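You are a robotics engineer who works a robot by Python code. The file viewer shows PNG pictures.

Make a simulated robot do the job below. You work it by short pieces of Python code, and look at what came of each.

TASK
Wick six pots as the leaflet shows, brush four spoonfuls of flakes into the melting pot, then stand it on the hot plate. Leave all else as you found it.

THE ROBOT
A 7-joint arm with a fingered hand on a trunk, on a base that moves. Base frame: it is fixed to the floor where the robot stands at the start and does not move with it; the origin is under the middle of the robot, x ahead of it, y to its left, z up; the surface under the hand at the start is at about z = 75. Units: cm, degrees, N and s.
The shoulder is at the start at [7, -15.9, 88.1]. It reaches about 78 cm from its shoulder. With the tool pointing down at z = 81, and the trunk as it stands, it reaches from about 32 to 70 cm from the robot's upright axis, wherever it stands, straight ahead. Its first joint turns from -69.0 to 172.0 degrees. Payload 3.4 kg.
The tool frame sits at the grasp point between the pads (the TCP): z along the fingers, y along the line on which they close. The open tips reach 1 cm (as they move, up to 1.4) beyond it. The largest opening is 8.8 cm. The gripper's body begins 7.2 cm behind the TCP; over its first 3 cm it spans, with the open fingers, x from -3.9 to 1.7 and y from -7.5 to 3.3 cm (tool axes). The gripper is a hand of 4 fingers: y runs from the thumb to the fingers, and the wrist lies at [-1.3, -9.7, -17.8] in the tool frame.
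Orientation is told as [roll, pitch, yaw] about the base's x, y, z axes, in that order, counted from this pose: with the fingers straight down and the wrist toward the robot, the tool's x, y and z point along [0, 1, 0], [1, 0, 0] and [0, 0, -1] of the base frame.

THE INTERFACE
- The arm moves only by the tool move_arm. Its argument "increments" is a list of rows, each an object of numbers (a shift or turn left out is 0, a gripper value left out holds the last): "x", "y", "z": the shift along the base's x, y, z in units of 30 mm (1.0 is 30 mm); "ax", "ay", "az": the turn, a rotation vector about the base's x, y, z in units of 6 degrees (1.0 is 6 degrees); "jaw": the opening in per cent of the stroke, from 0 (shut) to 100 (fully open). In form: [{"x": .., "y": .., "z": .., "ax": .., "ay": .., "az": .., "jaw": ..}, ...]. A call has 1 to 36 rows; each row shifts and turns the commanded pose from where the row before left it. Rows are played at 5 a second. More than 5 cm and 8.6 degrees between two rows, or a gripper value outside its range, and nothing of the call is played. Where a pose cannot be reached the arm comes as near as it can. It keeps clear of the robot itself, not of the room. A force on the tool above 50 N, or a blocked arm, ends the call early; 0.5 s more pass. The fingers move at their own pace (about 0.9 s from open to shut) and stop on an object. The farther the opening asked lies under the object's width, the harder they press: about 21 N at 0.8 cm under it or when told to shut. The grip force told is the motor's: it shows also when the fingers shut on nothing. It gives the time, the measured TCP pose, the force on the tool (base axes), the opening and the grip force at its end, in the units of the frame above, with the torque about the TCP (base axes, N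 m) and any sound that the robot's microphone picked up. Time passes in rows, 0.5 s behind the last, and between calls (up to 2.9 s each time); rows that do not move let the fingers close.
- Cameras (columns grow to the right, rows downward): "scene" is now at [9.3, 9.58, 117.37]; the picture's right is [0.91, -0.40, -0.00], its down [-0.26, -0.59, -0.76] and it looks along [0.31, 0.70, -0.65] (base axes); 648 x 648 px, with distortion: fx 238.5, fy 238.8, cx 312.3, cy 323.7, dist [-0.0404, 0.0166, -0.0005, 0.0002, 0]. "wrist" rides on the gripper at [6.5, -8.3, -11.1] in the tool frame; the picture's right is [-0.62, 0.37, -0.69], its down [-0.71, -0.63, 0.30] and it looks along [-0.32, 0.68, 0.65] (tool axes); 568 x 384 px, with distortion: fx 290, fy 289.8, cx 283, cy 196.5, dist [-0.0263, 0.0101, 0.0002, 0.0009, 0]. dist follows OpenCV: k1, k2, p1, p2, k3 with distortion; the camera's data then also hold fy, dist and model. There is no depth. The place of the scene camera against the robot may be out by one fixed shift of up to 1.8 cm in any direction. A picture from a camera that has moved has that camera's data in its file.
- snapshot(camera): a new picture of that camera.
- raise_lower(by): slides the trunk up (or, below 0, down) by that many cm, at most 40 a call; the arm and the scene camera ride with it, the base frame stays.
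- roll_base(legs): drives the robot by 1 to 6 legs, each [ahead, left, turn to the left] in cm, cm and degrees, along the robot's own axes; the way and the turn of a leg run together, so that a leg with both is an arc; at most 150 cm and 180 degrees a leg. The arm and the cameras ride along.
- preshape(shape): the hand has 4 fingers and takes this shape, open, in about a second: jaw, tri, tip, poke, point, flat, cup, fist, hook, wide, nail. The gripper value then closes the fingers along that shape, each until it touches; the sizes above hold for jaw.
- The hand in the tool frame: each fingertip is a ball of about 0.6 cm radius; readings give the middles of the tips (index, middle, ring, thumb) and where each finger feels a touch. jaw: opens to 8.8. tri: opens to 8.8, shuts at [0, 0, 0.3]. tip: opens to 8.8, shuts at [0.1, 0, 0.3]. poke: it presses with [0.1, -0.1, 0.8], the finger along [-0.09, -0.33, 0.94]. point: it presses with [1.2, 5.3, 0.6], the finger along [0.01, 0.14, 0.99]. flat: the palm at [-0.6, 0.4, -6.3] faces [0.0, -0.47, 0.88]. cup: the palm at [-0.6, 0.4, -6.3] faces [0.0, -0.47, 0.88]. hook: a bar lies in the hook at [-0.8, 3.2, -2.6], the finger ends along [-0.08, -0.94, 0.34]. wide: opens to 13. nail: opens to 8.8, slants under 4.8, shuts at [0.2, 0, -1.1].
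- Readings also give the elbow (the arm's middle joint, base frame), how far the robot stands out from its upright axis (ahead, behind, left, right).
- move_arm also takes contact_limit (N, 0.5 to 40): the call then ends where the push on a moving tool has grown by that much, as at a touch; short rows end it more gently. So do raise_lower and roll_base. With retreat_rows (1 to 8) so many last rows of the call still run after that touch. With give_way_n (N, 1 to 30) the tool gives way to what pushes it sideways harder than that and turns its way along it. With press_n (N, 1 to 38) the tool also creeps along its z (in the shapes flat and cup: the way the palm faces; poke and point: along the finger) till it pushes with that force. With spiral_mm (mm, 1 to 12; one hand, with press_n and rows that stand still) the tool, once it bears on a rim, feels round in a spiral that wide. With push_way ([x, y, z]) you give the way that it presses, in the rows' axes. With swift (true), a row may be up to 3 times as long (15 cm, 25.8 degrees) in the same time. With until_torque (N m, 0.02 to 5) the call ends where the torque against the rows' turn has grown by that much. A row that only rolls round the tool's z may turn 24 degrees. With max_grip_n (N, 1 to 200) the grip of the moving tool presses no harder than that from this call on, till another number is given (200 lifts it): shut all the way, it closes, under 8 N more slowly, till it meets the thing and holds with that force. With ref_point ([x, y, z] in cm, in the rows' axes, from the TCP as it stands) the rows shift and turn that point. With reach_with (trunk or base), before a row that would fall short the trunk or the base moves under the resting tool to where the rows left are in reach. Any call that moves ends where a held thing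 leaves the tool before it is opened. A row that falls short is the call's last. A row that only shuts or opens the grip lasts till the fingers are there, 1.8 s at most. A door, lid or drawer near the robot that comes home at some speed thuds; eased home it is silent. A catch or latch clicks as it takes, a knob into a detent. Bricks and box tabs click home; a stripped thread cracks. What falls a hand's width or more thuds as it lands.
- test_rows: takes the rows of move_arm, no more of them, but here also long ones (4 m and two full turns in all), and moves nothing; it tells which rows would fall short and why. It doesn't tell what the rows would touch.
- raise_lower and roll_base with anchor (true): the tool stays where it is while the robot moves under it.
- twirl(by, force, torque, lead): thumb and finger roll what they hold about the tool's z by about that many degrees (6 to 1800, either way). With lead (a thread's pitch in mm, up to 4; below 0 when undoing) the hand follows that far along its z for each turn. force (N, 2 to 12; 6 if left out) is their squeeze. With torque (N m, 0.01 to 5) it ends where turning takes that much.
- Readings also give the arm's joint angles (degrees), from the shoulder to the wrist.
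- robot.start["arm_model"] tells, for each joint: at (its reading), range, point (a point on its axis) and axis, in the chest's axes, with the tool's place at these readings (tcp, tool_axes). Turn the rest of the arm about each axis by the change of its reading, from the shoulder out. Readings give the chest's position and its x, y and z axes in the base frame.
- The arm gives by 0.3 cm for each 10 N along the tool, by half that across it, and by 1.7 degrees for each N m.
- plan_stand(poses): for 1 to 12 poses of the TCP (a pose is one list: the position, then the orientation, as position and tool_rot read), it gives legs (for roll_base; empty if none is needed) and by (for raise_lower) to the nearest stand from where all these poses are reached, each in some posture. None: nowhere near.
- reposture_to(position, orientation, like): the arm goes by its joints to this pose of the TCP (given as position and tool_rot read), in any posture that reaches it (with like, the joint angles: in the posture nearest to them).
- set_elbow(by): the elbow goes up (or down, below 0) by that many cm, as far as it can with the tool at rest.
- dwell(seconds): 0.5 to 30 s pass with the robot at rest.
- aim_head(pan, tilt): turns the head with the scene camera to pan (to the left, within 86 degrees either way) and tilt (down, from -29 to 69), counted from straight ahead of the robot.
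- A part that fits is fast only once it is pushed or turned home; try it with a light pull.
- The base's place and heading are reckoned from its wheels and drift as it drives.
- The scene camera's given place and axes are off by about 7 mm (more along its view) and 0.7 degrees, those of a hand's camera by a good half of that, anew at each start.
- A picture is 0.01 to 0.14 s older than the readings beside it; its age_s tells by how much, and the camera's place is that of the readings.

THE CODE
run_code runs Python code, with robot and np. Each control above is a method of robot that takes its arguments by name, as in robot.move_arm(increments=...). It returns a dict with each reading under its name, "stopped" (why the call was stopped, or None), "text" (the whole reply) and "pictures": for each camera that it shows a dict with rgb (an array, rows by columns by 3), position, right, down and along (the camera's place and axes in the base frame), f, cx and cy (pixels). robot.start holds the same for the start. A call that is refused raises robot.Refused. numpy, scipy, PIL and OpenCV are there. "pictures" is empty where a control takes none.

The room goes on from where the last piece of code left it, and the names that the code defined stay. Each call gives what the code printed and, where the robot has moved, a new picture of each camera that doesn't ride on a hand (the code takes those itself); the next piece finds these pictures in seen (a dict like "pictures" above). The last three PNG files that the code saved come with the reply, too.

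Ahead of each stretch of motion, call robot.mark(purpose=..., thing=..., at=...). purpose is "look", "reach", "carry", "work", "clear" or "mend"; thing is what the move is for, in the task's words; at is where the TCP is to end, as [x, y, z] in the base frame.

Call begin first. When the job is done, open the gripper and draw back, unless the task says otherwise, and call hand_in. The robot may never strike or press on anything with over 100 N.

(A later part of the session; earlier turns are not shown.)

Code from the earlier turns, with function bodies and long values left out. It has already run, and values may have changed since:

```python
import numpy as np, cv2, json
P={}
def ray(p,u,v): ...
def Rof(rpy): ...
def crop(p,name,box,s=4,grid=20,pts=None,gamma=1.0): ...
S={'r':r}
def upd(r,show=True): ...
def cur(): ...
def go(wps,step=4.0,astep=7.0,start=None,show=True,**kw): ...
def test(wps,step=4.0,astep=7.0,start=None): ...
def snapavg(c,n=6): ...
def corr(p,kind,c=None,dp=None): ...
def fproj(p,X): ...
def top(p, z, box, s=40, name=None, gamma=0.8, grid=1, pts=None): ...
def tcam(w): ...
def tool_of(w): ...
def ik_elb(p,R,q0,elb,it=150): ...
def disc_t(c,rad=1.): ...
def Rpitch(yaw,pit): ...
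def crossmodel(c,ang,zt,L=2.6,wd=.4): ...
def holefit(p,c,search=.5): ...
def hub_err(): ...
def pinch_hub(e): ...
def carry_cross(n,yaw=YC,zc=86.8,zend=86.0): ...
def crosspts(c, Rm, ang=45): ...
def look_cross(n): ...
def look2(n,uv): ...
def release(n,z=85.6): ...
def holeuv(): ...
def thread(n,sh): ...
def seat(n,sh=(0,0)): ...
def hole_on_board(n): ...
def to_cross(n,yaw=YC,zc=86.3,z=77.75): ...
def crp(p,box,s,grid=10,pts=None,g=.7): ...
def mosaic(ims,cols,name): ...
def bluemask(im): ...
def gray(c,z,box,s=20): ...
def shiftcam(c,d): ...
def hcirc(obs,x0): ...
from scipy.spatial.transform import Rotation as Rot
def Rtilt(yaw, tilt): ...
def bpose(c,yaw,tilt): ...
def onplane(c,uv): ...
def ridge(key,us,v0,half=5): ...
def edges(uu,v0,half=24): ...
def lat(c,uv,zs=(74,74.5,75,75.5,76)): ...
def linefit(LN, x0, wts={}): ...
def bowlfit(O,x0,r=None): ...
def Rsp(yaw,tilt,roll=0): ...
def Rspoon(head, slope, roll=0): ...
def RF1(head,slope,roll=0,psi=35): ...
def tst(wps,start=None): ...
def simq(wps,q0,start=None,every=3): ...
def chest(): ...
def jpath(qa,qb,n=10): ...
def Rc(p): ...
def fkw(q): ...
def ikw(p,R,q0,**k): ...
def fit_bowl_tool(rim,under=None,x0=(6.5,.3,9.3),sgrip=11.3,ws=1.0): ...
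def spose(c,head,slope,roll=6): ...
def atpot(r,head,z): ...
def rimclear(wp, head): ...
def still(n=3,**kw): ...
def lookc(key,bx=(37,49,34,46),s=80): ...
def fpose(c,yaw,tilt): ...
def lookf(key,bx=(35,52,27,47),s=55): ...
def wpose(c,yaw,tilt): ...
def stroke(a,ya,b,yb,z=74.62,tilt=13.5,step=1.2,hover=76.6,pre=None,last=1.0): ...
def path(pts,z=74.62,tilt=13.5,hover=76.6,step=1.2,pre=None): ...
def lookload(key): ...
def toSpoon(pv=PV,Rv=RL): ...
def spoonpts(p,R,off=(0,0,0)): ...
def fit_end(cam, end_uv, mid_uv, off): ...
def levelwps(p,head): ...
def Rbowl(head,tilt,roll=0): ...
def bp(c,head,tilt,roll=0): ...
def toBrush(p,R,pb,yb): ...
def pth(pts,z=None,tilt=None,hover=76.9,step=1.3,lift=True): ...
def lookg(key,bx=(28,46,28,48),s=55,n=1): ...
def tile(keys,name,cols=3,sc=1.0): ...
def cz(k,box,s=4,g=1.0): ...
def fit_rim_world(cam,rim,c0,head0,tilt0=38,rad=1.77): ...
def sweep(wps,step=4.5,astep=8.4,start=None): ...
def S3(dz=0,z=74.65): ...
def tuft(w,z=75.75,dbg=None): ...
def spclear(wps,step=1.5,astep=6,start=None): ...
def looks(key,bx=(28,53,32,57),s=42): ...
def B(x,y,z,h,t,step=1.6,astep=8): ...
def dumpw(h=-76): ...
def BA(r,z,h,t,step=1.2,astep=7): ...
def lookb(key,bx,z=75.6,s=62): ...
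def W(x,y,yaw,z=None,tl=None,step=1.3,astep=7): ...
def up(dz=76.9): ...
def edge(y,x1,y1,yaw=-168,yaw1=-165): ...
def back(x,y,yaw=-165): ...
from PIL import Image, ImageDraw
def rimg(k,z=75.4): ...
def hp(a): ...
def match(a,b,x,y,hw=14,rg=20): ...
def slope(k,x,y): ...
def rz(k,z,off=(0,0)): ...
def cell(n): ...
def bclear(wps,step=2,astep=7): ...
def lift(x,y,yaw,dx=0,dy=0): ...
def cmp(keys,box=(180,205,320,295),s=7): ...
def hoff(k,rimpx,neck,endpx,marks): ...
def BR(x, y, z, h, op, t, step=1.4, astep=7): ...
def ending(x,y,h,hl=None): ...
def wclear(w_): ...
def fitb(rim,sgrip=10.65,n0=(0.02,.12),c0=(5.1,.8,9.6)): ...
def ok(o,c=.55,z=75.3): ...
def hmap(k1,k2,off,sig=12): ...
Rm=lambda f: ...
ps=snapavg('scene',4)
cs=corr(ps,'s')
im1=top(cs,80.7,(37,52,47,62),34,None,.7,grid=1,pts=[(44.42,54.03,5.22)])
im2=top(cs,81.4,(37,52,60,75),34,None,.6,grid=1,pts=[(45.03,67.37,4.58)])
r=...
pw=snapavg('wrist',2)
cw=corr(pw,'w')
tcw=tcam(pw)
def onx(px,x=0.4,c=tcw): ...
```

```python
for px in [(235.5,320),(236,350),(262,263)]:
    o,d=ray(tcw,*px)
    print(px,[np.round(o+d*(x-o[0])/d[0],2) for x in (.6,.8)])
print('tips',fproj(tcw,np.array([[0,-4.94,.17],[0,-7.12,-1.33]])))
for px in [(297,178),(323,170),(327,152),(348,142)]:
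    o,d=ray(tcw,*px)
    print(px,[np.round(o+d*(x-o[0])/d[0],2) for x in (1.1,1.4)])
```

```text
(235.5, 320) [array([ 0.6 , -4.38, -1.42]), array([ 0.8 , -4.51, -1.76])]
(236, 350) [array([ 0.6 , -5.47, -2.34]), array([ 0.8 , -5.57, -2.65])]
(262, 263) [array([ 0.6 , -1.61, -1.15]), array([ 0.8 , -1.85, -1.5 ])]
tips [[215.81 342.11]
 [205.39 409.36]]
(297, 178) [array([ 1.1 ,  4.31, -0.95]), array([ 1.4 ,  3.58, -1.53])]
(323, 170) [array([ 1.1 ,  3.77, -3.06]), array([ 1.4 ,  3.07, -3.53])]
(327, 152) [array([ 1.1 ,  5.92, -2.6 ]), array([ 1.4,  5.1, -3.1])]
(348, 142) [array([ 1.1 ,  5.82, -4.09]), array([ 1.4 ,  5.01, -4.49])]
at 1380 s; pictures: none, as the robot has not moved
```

```python
robot.mark(purpose='reach',thing='the melting pot',at=[39.9,54.05,78.7])
wps=[dict(p=[44.1,54.6,81.2],R=Rof([0,0,9]),step=2.2),dict(p=[42.6,54.4,83.0],R=Rof([0,0,5]),step=1.3,jaw=28),dict(p=[39.9,54.05,83.0],R=Rof([0,0,0]),step=1.0,jaw=28),dict(p=[39.9,54.05,82.4],jaw=28)]
t=test(wps+[dict(p=[39.9,54.05,78.7]),dict(p=[39.9,54.05,89]),dict(p=[40.35,67.35,89]),dict(p=[40.35,67.35,85])])
if 'every row' in t['text']:
    r=go(wps)
    print(r['fingertips'])
pw=snapavg('wrist',2);P['v5']=pw;cw=corr(pw,'w')
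p,R=cur();tips=[p+R@np.array(t) for t in S['r']['fingertips']]
crop(pw,'a.png',(0,0,568,384),2.2,grid=50)
top(cw,80.7,(35,52,47,62),50,'b.png',.7,grid=1,pts=[(44.42,54.03,5.22)]+[(t[0],t[1],.6) for t in tips])
```

```text
16 every row is in reach
fingertips at the last pose, as now bent (base frame): [[47.4, 67.7, 86.2], [47.4, 66.2, 86.1], [47.4, 64.9, 86.4], [33.2, 67.2, 86.3]]
stopped: None | t=1382.8 position=[39.69, 54.04, 82.33] tool_rot=[0.2, -0.2, 0.1] wrist_force=[0.5, -0.5, -0.3] torque=[-0.01, 0.02, -0.03] gripper_width=4.15 finger_force=3.1
    joint angles: [109.8, 56.8, 53.0, 112.6, 53.9, 48.6, -107.8]
    elbow: [10.47, 33.74, 111.31]
    joints allow a turn about the tool's z of: [310.0, -30.0]
[[0.5, 2.35, 0.32], [-0.94, 2.4, 0.28], [-2.32, 2.49, -0.01], [-0.02, -2.94, 0.17]]
at 1383 s; pictures: scene, a.png, b.png
```

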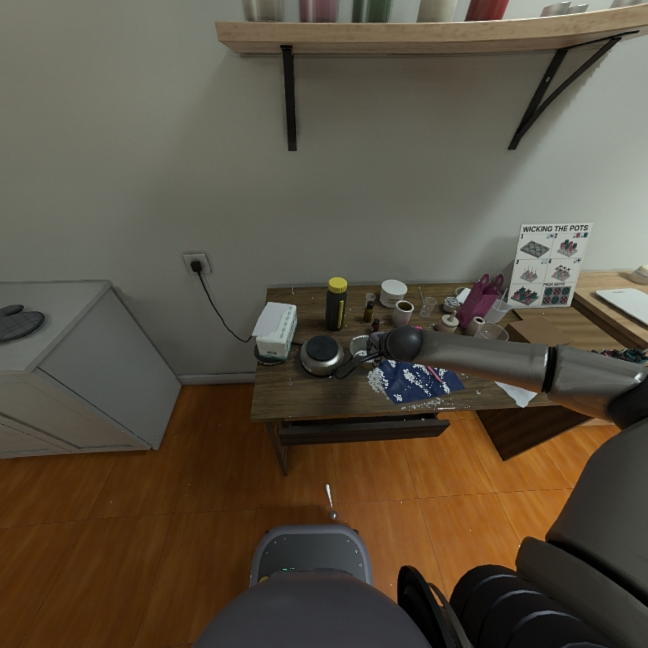

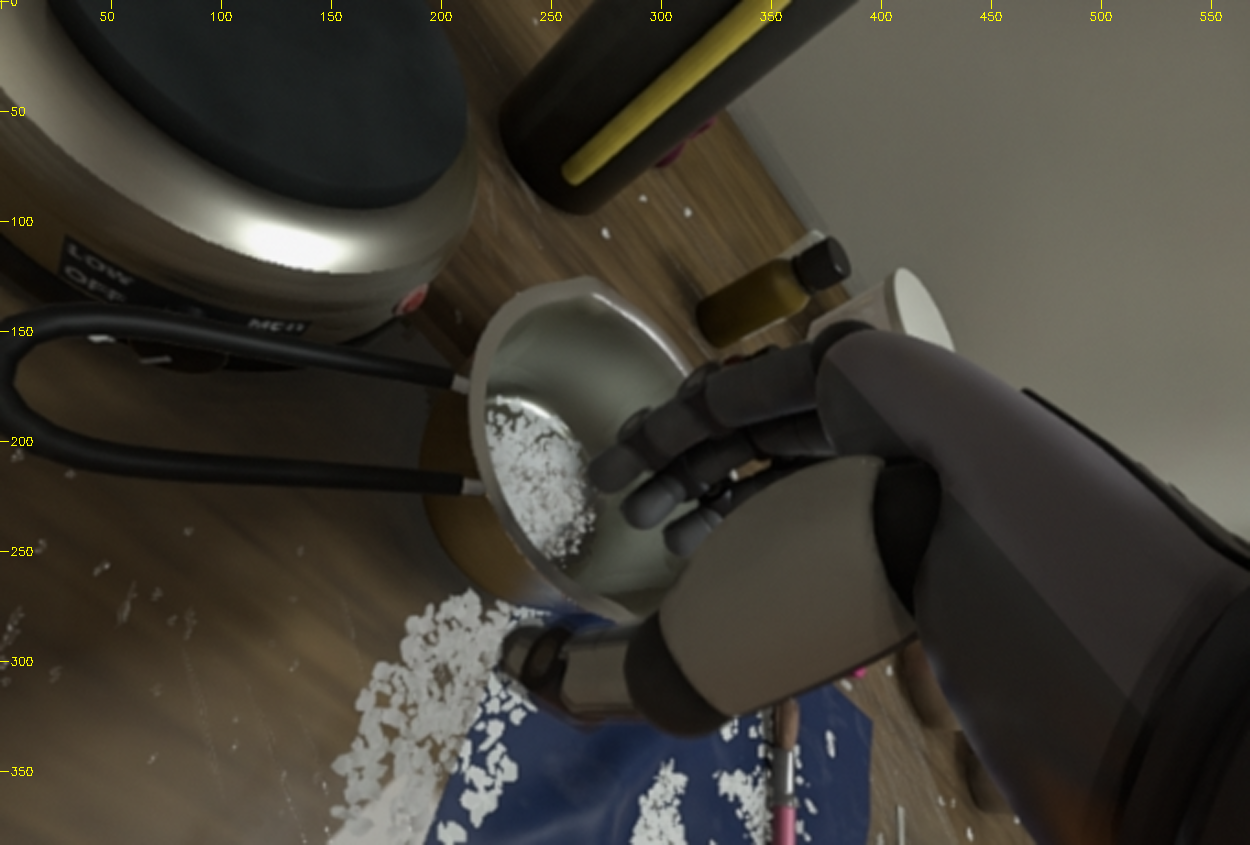

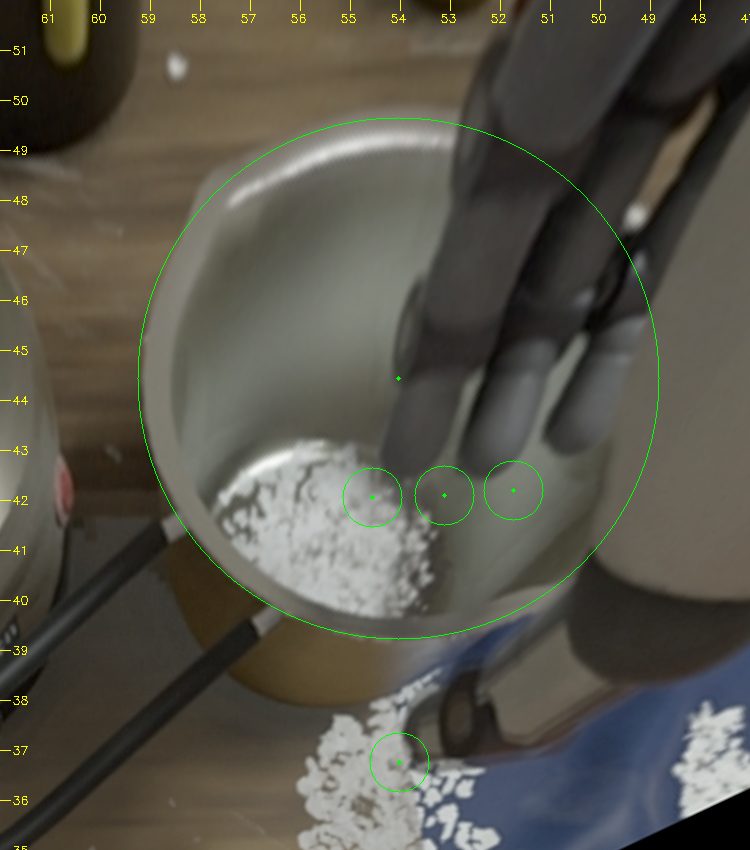

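```python
r=go([dict(p=[39.9,53.95,78.8],R=Rof([0,0,0]),step=1.3,jaw=28)],contact_limit=4)
if not r['stopped']:
    r=upd(robot.move_arm(increments=[dict(jaw=0),{}],max_grip_n=20))
    print(r['fingertips'],r.get('touch'))
pw=snapavg('wrist',2);P['v6']=pw;cw=corr(pw,'w')
crop(pw,'a.png',(0,0,568,384),2.2,grid=50)
top(cw,80.7,(35,52,47,62),50,'b.png',.7,grid=1,pts=[(44.42,54.03,5.22)])
```

```text
stopped: None | t=1388.2 position=[40.0, 53.79, 78.83] tool_rot=[0.2, 0.3, -0.1] wrist_force=[0.5, -0.4, 0.3] torque=[-0.01, 0.01, 0.0] gripper_width=3.63 finger_force=0.0
    joint angles: [103.9, 55.2, 53.2, 109.3, 49.3, 45.7, -105.2]
    elbow: [11.63, 34.05, 109.52]
    joints allow a turn about the tool's z of: [310.0, -20.0]
stopped: None | t=1390.6 position=[39.99, 53.76, 78.91] tool_rot=[0.3, 0.2, 0.0] wrist_force=[-1.0, 0.8, 0.7] torque=[0.02, -0.08, 0.04] gripper_width=0.01 finger_force=19.9
    mean force: [-0.04, 0.09, -0.02]
    touch: [[0.6, -0.08, 0.38], [-0.99, -0.03, 0.29], [-2.6, 0.69, 0.0], [-0.02, -0.45, 0.19]]
    joint angles: [103.9, 55.2, 53.2, 109.3, 49.2, 45.7, -105.2]
    elbow: [11.63, 34.05, 109.52]
    joints allow a turn about the tool's z of: [310.0, -20.0]
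[[0.52, 0.21, 0.34], [-0.91, 0.38, 0.26], [-2.29, 1.0, -0.07], [-0.02, -0.67, 0.14]] [[0.6, -0.08, 0.38], [-0.99, -0.03, 0.29], [-2.6, 0.69, 0.0], [-0.02, -0.45, 0.19]]
at 1391 s; pictures: scene, a.png, b.png
```

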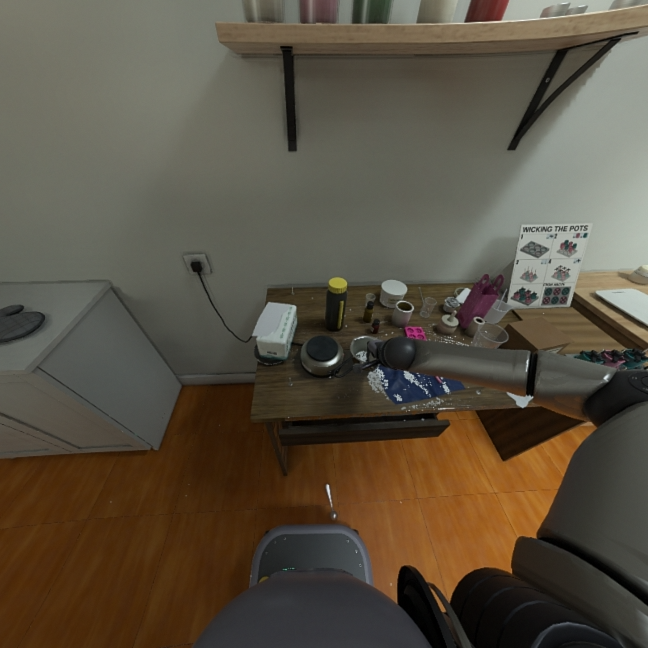

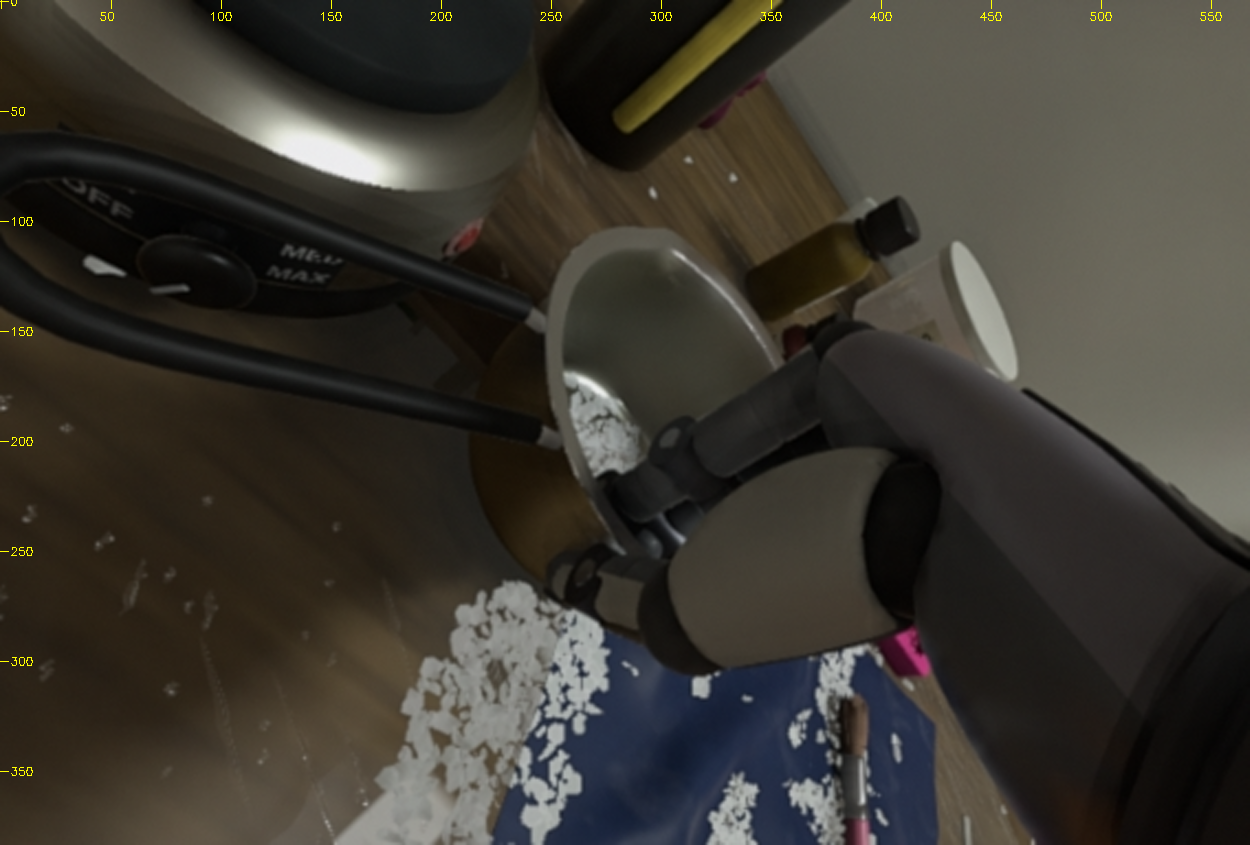

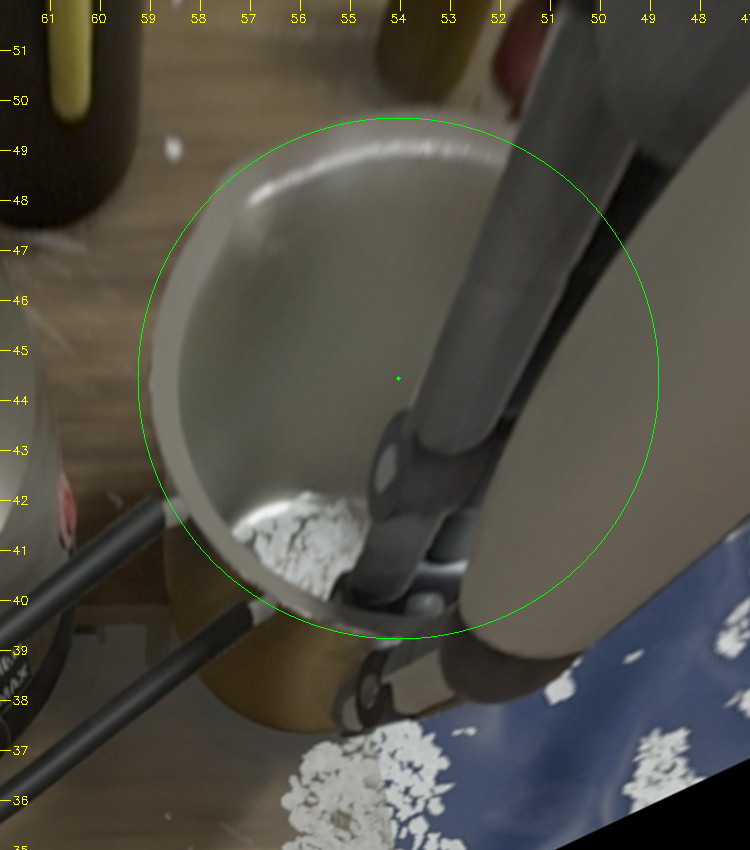

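```python
robot.mark(purpose='carry',thing='the melting pot',at=[40.3,67.35,85.3])
p,R=cur()
r=go([dict(p=p+[0,0,1.5],step=.6),dict(p=p+[0,0,7.5],step=1.5),dict(p=p+[0,0.5,9.0],step=1.0)])
print(r['fingertips'],r.get('touch'))
pw=snapavg('wrist',2);P['v7']=pw;cw=corr(pw,'w')
crop(pw,'a.png',(0,0,568,384),2.2,grid=50)
Image.fromarray(np.hstack([cv2.resize(P['v6']['rgb'][80:280,180:400],None,fx=3,fy=3),cv2.resize(pw['rgb'][80:280,180:400],None,fx=3,fy=3)])).save('b.png')
```

```text
stopped: None | t=1393.4 position=[40.19, 54.26, 87.87] tool_rot=[-0.2, 0.3, 0.1] wrist_force=[0.2, -0.6, -1.6] torque=[0.02, 0.05, 0.01] gripper_width=0.01 finger_force=19.9
    touch: [[0.6, -0.11, 0.39], [-1.02, -0.04, 0.19], [-2.52, 0.68, -0.11], [0.04, -0.36, 0.13]]
    joint angles: [116.3, 57.4, 56.4, 113.1, 64.5, 54.2, -115.3]
    elbow: [9.47, 33.39, 113.06]
    joints allow a turn about the tool's z of: [340.0, -30.0]
[[0.52, 0.21, 0.34], [-0.87, 0.3, 0.33], [-2.29, 1.0, -0.07], [-0.02, -0.67, 0.14]] [[0.6, -0.11, 0.39], [-1.02, -0.04, 0.19], [-2.52, 0.68, -0.11], [0.04, -0.36, 0.13]]
at 1394 s; pictures: scene, a.png, b.png
```

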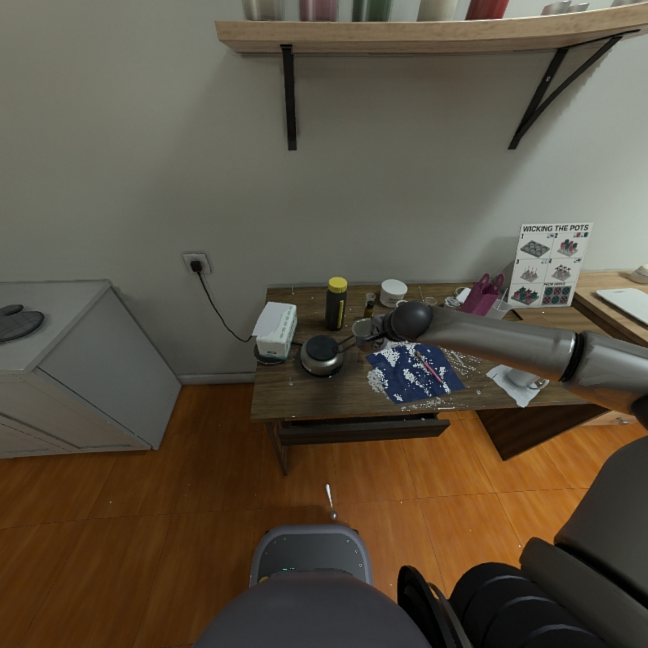

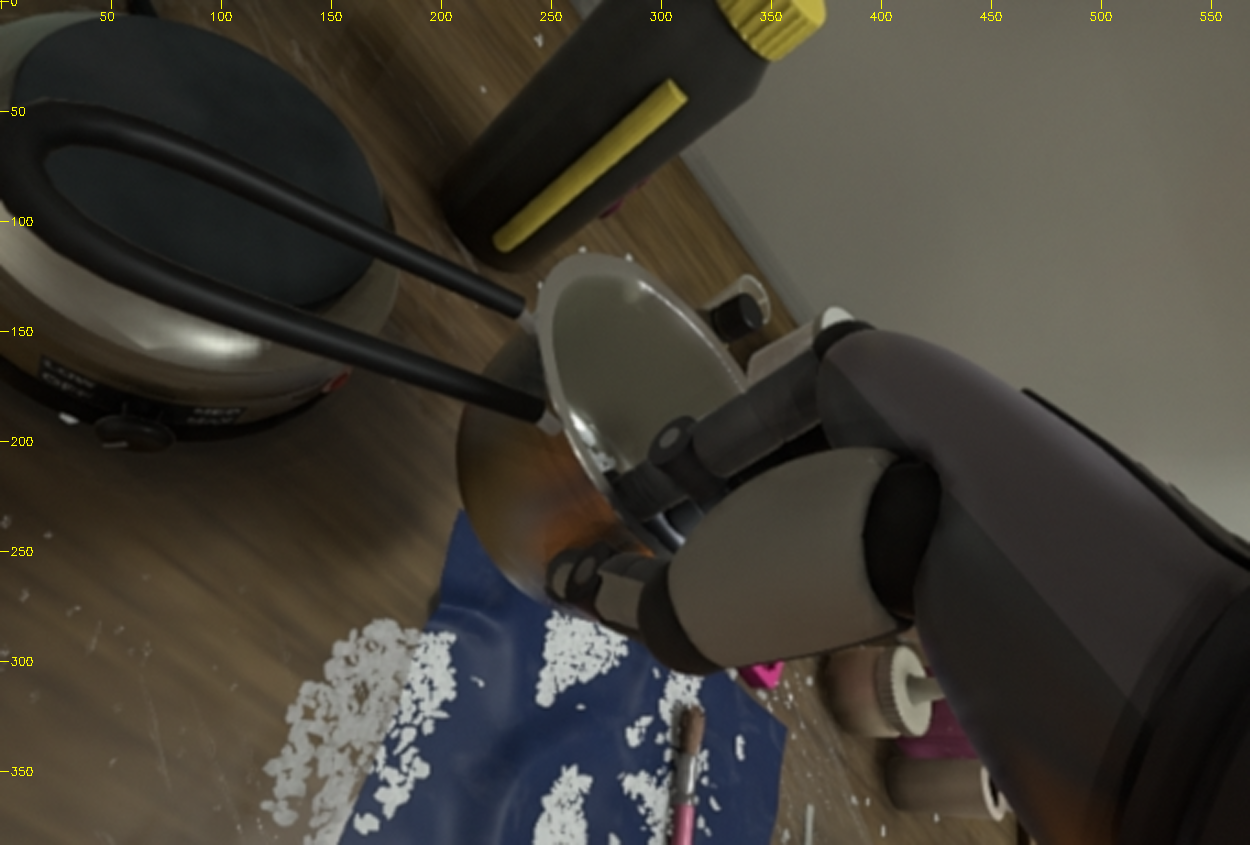

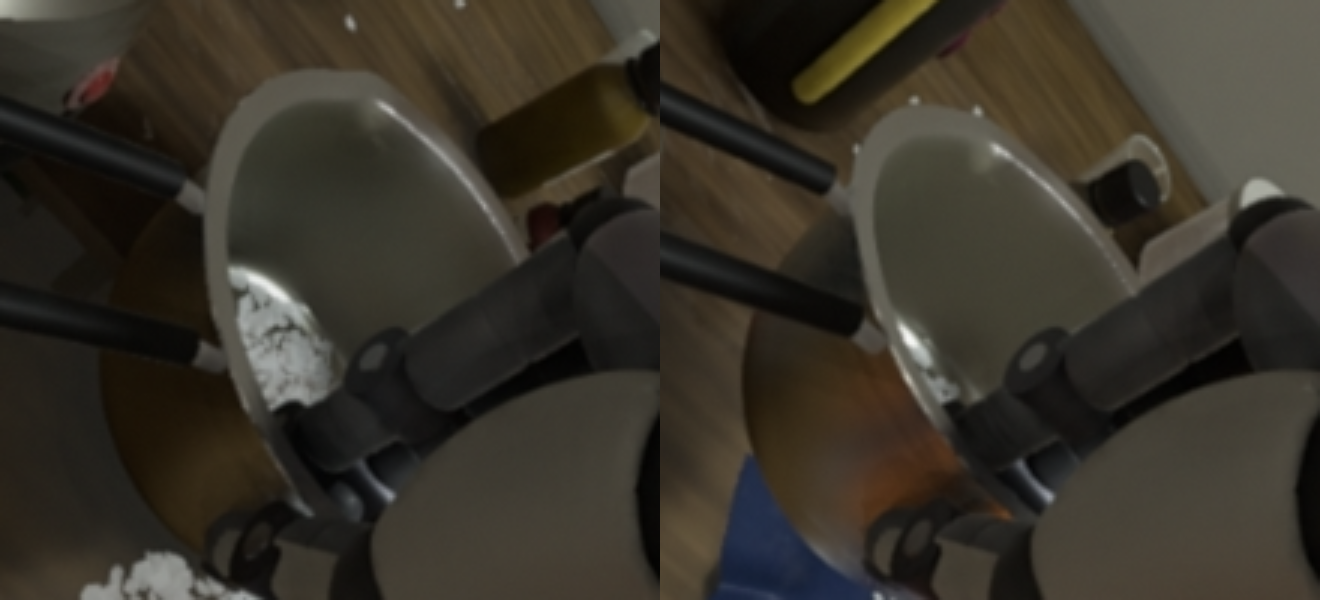

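```python
th=np.radians(np.arange(0,360,6))
def potpts(tx,ty,dz=0):
    c=np.array([-0.05,4.6,-1.8])
    rim=c+5.25*np.c_[np.cos(th),np.sin(th),0*th]
    bot=c+[0,0,5.2]+4.4*np.c_[np.cos(th),np.sin(th),0*th]
    piv=np.array([0,-.25,.25])
    Rr=Rot.from_rotvec([tx,ty,0],degrees=True).as_matrix()
    return (np.vstack([rim,bot])-piv)@Rr.T+piv+[0,0,dz]
tcw=tcam(pw)
ims=[crop(P['v6'],'a.png',(190,90,390,290),3.2,20,fproj(tcw,potpts(0,0)),.7)]+[crop(pw,'a.png',(190,90,390,290),3.2,20,fproj(tcw,potpts(t,0)),.7) for t in (6,9,12)]
Image.fromarray(np.vstack([np.hstack(ims[:2]),np.hstack(ims[2:])])).save('a.png')
```

```text
at 1394 s; pictures: a.png
```

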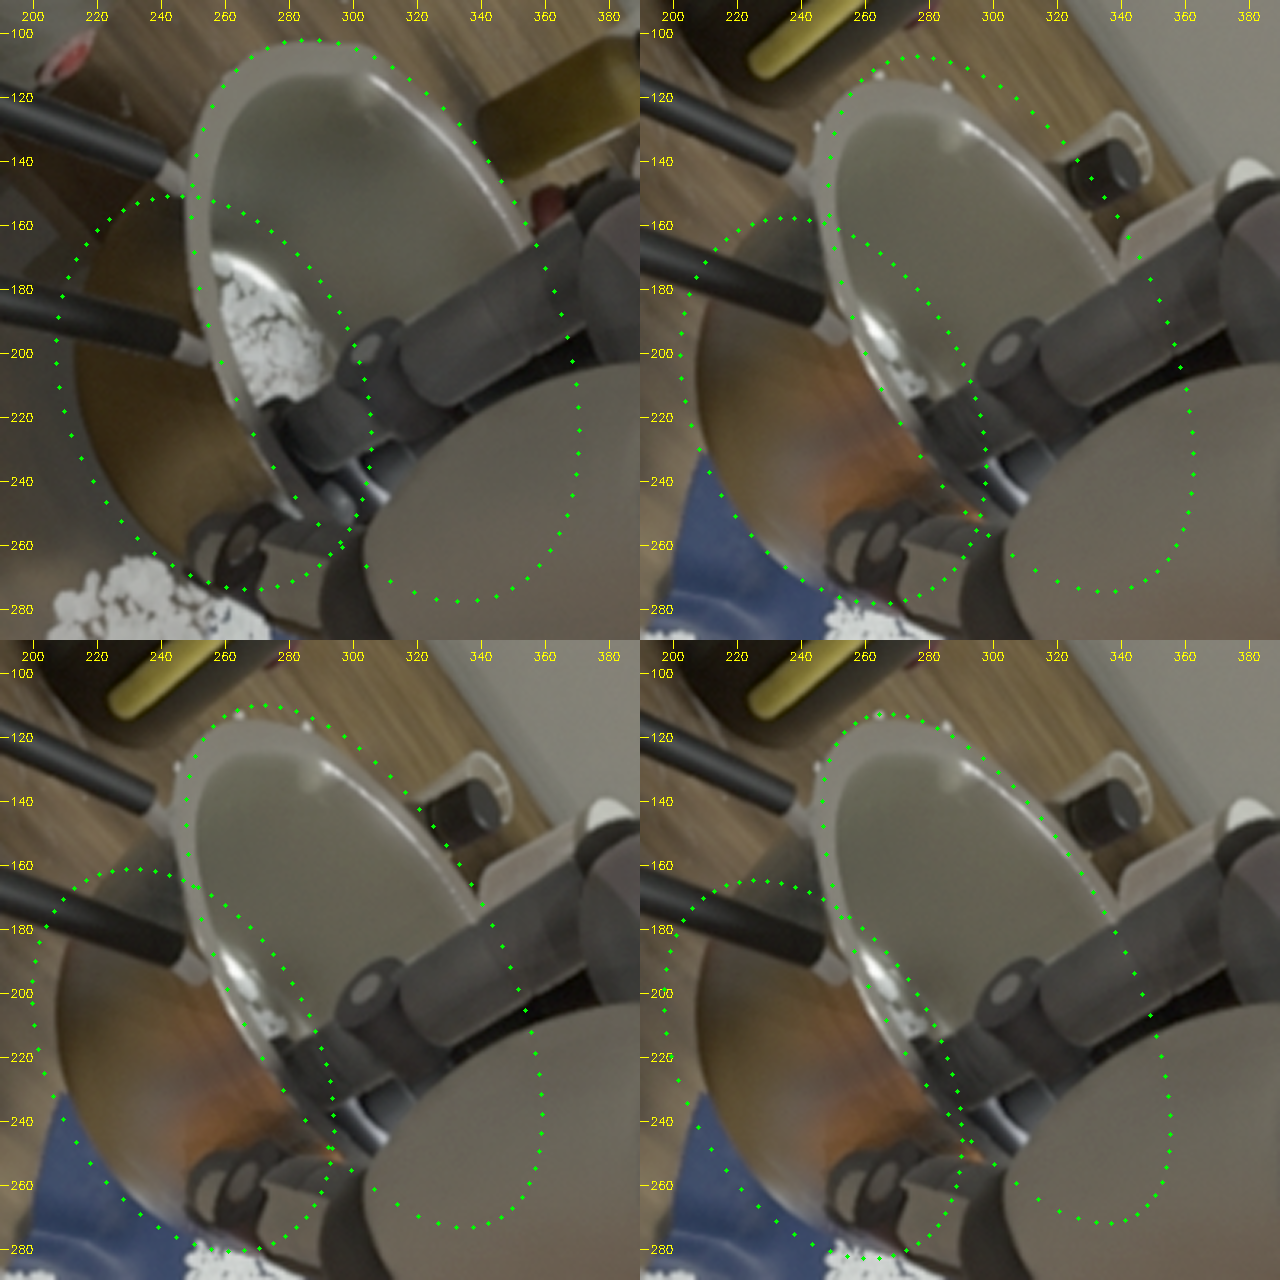

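```python
Rl=Rof([0,-13,0])
wps=[dict(p=[40.25,57.5,88.3],R=Rof([0,-9,0]),step=1.2,astep=3),dict(p=[40.3,65.0,88.0],R=Rl,step=2.0),dict(p=[40.32,67.36,87.2],R=Rl,step=1.2),dict(p=[40.32,67.36,86.5],R=Rl)]
t=test(wps+[dict(p=[40.32,67.36,85.0])])
if 'every row' in t['text']:
    r=go(wps)
    print(r['fingertips'],r.get('touch'))
pw=snapavg('wrist',2);P['v8']=pw;cw=corr(pw,'w')
crop(pw,'a.png',(0,0,568,384),2.2,grid=50,gamma=.7)
ims=[crop(pw,'b.png',(190,90,390,290),3.2,20,fproj(tcw,potpts(t,0)),.7) for t in (13,16)]
Image.fromarray(np.hstack(ims)).save('b.png')
ps=snapavg('scene',3);P['v8s']=ps;crop(ps,'c.png',(250,270,400,400),7,gamma=.7)
```

```text
13 every row is in reach
fingertips at the last pose, as now bent (base frame): [[40.5, 67.9, 84.8], [40.6, 66.7, 84.8], [41.1, 65.3, 85.4], [39.5, 67.5, 84.7]]
stopped: None | t=1399.8 position=[40.24, 67.44, 86.59] tool_rot=[0.3, -13.2, -0.2] wrist_force=[-0.8, -0.4, -2.4] torque=[-0.01, 0.06, -0.01] gripper_width=0.01 finger_force=19.9
    touch: [[0.47, -0.07, 0.32], [-0.77, -0.03, 0.27], [-2.41, 0.53, -0.15], [0.06, -0.33, 0.25]]
    joint angles: [107.2, 37.3, 61.0, 117.9, 38.8, 65.0, -80.6]
    elbow: [17.33, 40.89, 112.66]
    joints allow a turn about the tool's z of: [300.0, -50.0]
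[[0.52, 0.21, 0.34], [-0.76, 0.34, 0.28], [-2.18, 1.0, -0.12], [-0.03, -0.82, 0.16]] [[0.47, -0.07, 0.32], [-0.77, -0.03, 0.27], [-2.41, 0.53, -0.15], [0.06, -0.33, 0.25]]
at 1402 s; pictures: scene, a.png, b.png, c.png
```

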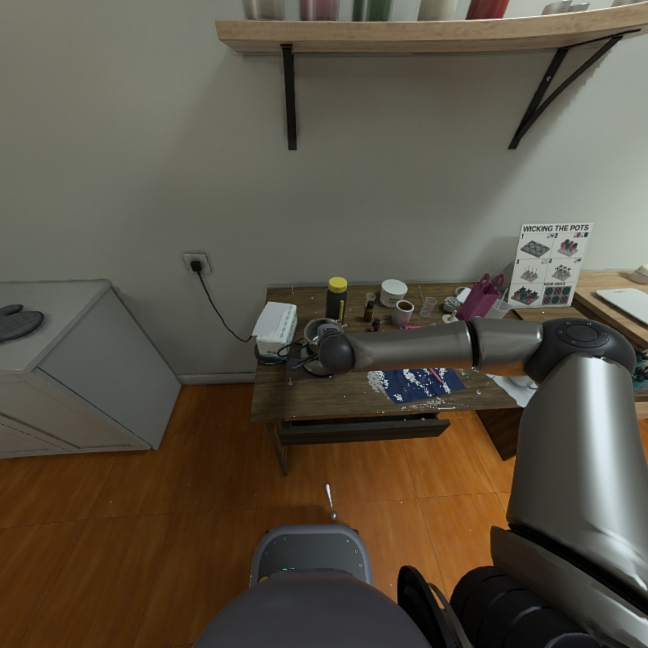

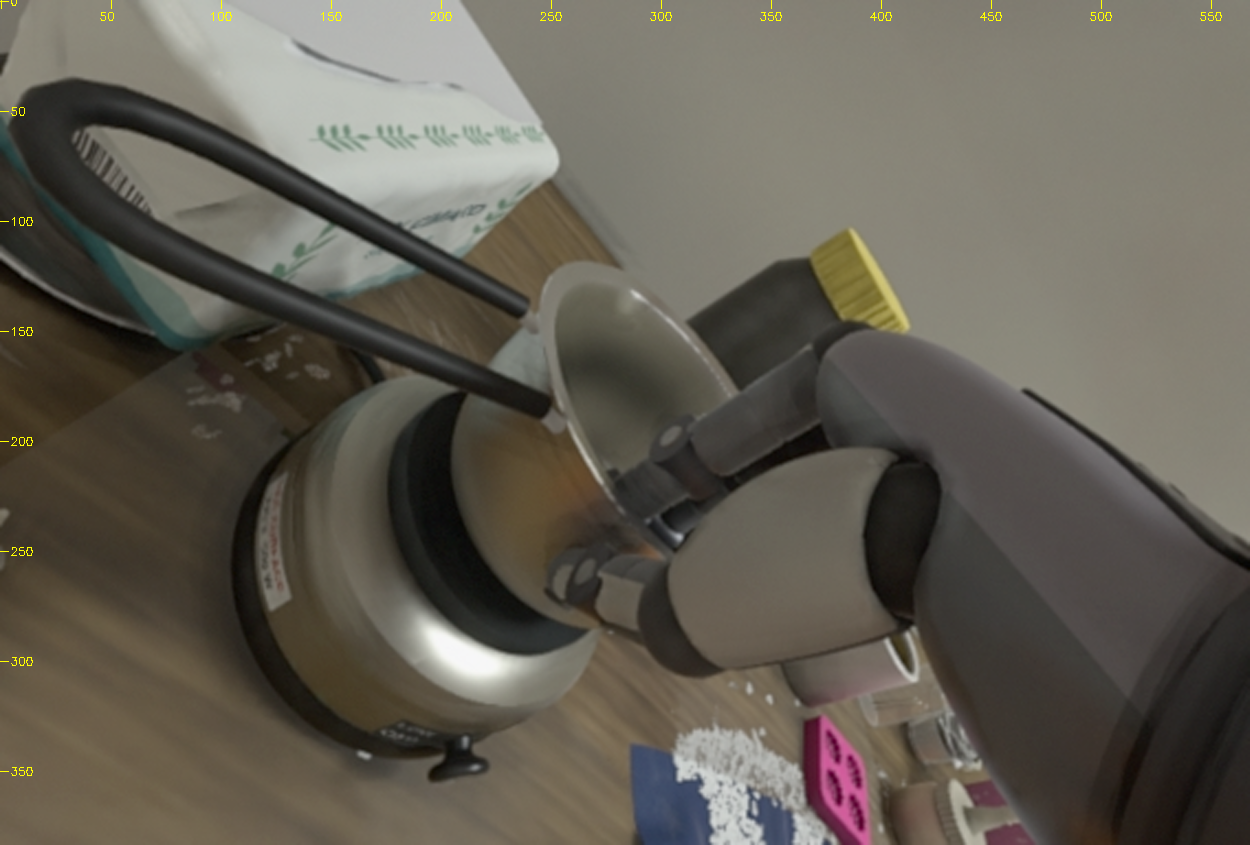

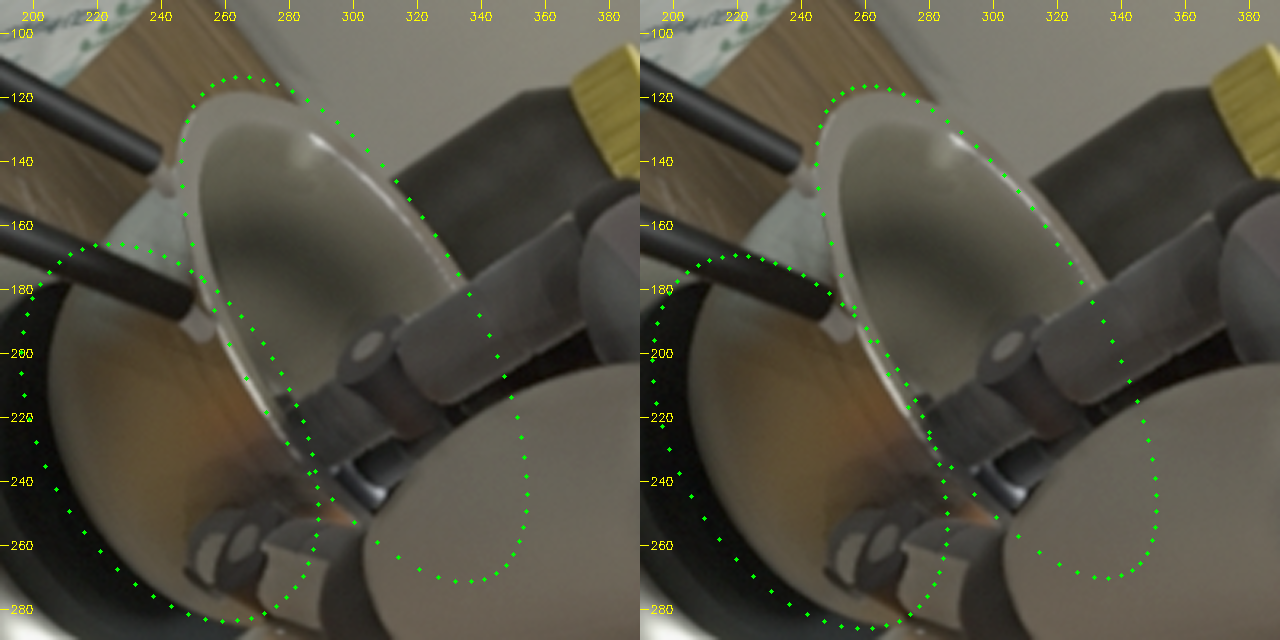

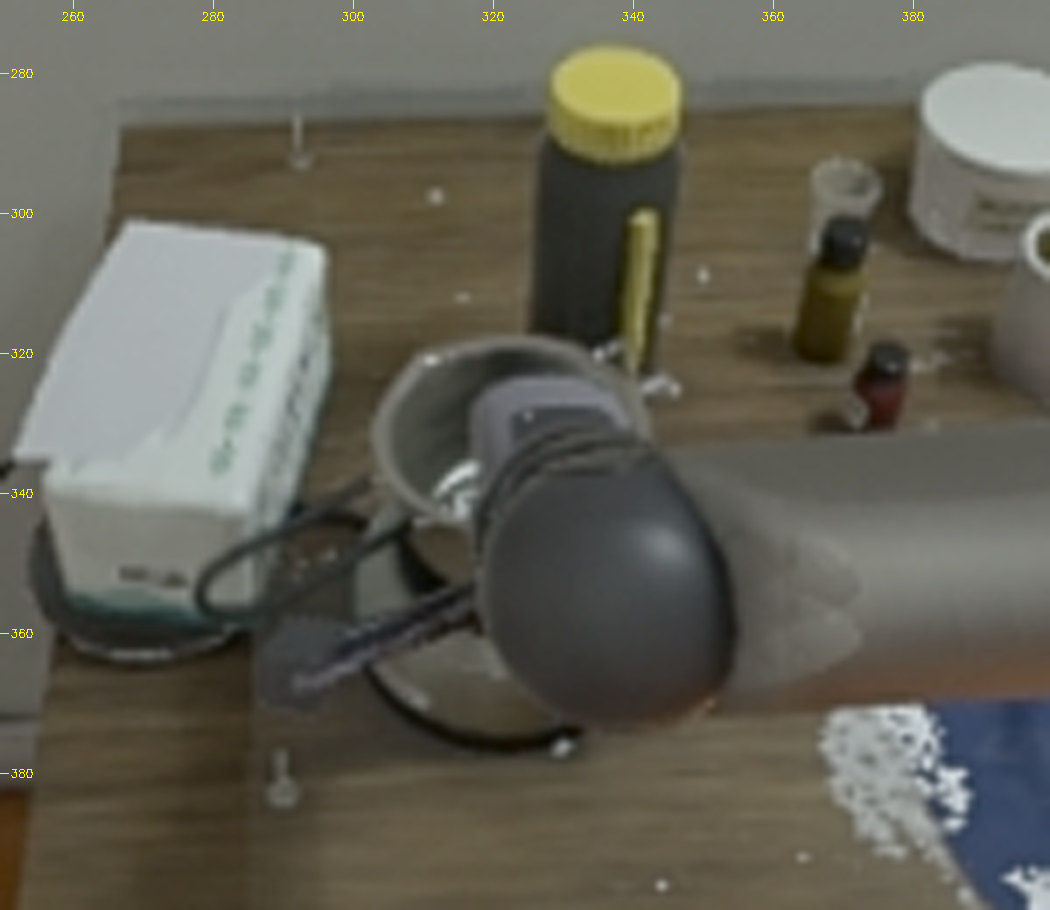

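```python
from scipy.optimize import least_squares
th2=np.radians(np.arange(0,360,1))
def circ(c,r,Rr,dz): return c+(np.c_[r*np.cos(th2),r*np.sin(th2),0*th2+dz])@Rr.T
def dist(pts,obs):
    uv=fproj(tcw,pts);return np.array([np.min(np.linalg.norm(uv-o,axis=1)) for o in obs])
rim6=np.array([(248,160),(251,135),(260,115),(275,104),(290,103),(310,109),(325,122),(340,140),(354,163),(254,200),(265,222),(280,247)])
bot6=np.array([(213,200),(214,215),(220,232),(230,248),(243,262),(216,180)])
def f6(x): 
    c=np.array([x[0],x[1],x[2]]);return np.r_[dist(circ(c,5.25,np.eye(3),0),rim6),dist(circ(c,x[3],np.eye(3),x[4]),bot6),(x[4]-5.0)*3]
s6=least_squares(f6,[0,4.6,-1.8,4.2,5.0],diff_step=1e-2);print(s6.x.round(2),np.abs(s6.fun).mean())
rim8=np.array([(246,150),(248,130),(255,121),(265,118),(275,121),(290,130),(305,145),(320,164),(333,183),(250,172),(257,195),(268,217),(282,236)])
bot8=np.array([(205,205),(207,222),(213,238),(222,253),(235,266),(265,285),(208,187)])
def f8(x):
    Rr=Rot.from_rotvec([x[3],x[4],0],degrees=True).as_matrix();c=x[:3]
    return np.r_[dist(circ(c,5.25,Rr,0),rim8),dist(circ(c,s6.x[3],Rr,s6.x[4]),bot8)]
s8=least_squares(f8,[0.1,5,-.4,16,1],diff_step=1e-2);print(s8.x.round(2),np.abs(s8.fun).mean())
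p,R=tool_of(pw);Rr=Rot.from_rotvec([s8.x[3],s8.x[4],0],degrees=True).as_matrix()
print('rim c',p+R@s8.x[:3],'axis',R@Rr[:,2],'bottom c',p+R@(s8.x[:3]+Rr[:,2]*5.6))
top(cw,81.4,(37,52,60,75),50,'b.png',.5,grid=1,pts=[(44.92,67.36,4.58)])
```

```text
[-0.04  4.43 -1.8   4.03  5.03] 0.6063823159173528
[-0.25  4.94 -0.45 14.23 -1.74] 1.2687183235258956
rim c [44.82 67.24 88.02] axis [-0.02 -0.02 -1.  ] bottom c [44.72 67.11 82.42]
at 1402 s; pictures: b.png
```

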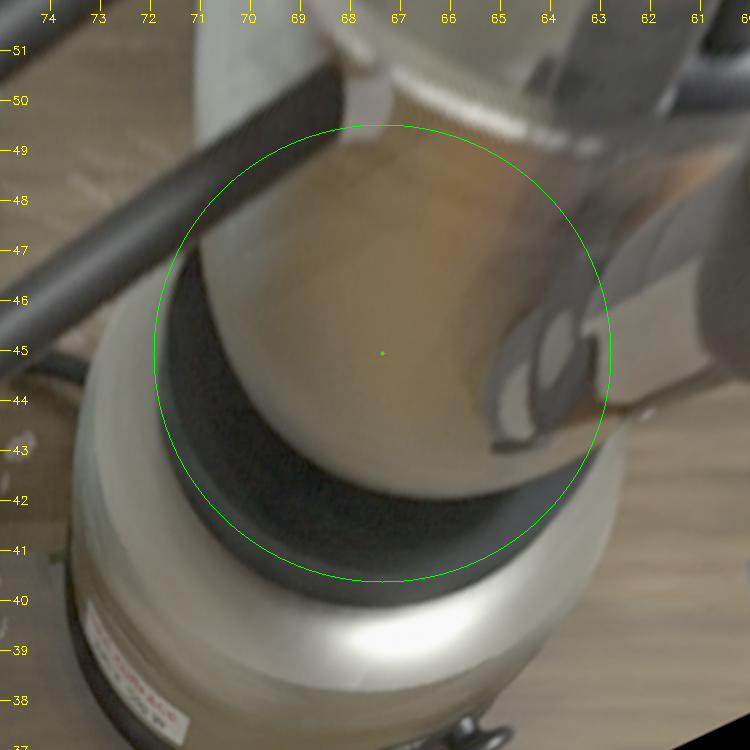

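```python
p,R=cur()
r=go([dict(p=p+[.25,.12,-.6],R=Rof([0,-14,0]),step=.4),dict(p=p+[.25,.12,-1.5],step=.2)],contact_limit=2.5)
print(r['fingertips'],r.get('touch'))
pw=snapavg('wrist',2);P['v9']=pw;cw=corr(pw,'w')
crop(pw,'a.png',(0,0,568,384),2.2,grid=50,gamma=.6)
```

```text
stopped: stopped in row 7: the force on the tool changed by as much as was asked; the commanded pose now lies on the row's line, as far along as the tool got | t=1407.2 position=[40.45, 67.52, 85.54] tool_rot=[-0.1, -13.9, -0.1] wrist_force=[0.7, -0.7, 0.2] torque=[0.01, 0.02, 0.0] gripper_width=0.01 finger_force=19.6
    touch: [[0.57, 0.01, 0.2], [-0.99, -0.09, 0.25], [-2.4, 0.46, -0.24], [0.03, -0.36, 0.37]]
    joint angles: [106.0, 36.3, 60.1, 117.2, 36.3, 65.0, -79.1]
    elbow: [17.18, 41.1, 112.11]
    joints allow a turn about the tool's z of: [300.0, -220.0]
    stopped in row 7: the force on the tool changed by as much as was asked; the commanded pose now lies on the row's line, as far along as the tool got
[[0.54, 0.19, 0.44], [-0.82, 0.27, 0.28], [-2.26, 0.85, -0.13], [-0.03, -0.69, 0.23]] [[0.57, 0.01, 0.2], [-0.99, -0.09, 0.25], [-2.4, 0.46, -0.24], [0.03, -0.36, 0.37]]
at 1408 s; pictures: scene, a.png
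```

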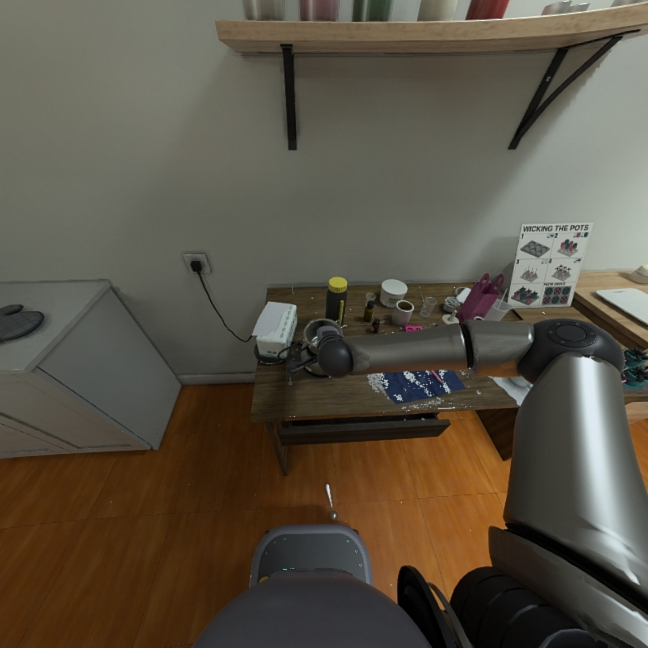

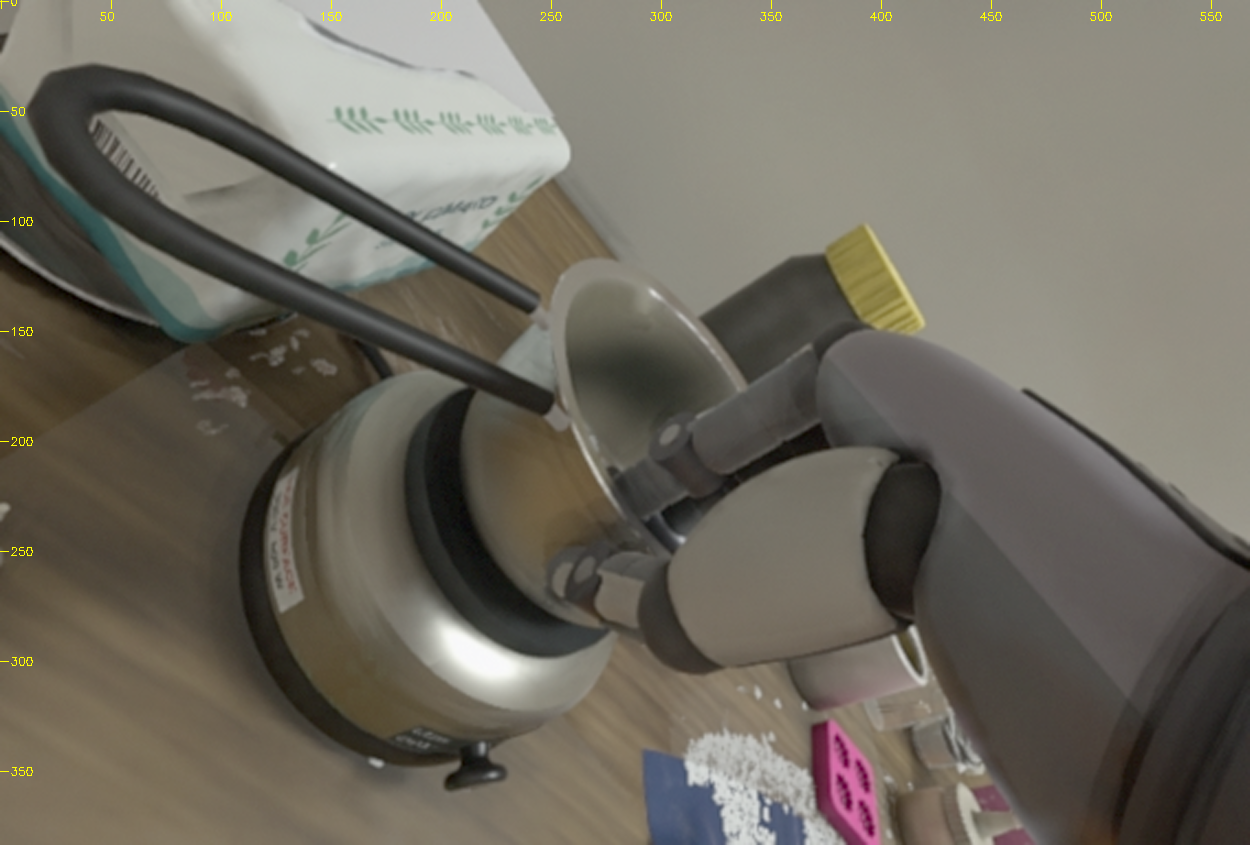

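```python
robot.mark(purpose='clear',thing='the melting pot',at=[38.5,65.5,91.5])
p,R=cur()
r=upd(robot.move_arm(increments=[dict(jaw=12),dict(jaw=26),{}]))
print(r['fingertips'],r.get('touch'))
if r['gripper_width']>2.2:
    r=go([dict(p=p+[-.1,0,3.8],step=1.3),dict(p=[38.5,65.5,91.5],R=Rof([0,-6,-8]),step=2.0)])
pw=snapavg('wrist',3);P['w0']=pw;cw=corr(pw,'w')
crop(pw,'a.png',(0,0,568,384),2.2,grid=50,gamma=.6)
ps=snapavg('scene',3);P['w0s']=ps;crop(ps,'c.png',(250,270,480,430),5,gamma=.7)
```

```text
stopped: None | t=1409.8 position=[40.47, 67.52, 85.53] tool_rot=[-0.1, -13.9, -0.1] wrist_force=[-0.6, 0.1, 0.1] torque=[-0.03, -0.01, -0.03] gripper_width=3.19 finger_force=0.0
    mean force: [0.22, 0.06, 0.3]
    joint angles: [106.0, 36.2, 60.1, 117.1, 36.2, 65.0, -79.1]
    elbow: [17.49, 41.13, 112.12]
    joints allow a turn about the tool's z of: [300.0, -220.0]
[[0.53, 2.31, 0.23], [-0.91, 2.36, 0.3], [-2.26, 2.39, 0.09], [-0.02, -2.28, 0.41]] None
stopped: None | t=1411.4 position=[38.36, 65.33, 91.52] tool_rot=[0.1, -6.1, -7.9] wrist_force=[0.0, 0.1, -0.4] torque=[0.0, 0.0, -0.03] gripper_width=3.2 finger_force=0.0
    joint angles: [116.1, 39.4, 64.0, 118.9, 58.5, 70.9, -85.6]
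    elbow: [15.48, 39.9, 116.07]
    joints allow a turn about the tool's z of: [320.0, -50.0]
at 1413 s; pictures: scene, a.png, c.png
```

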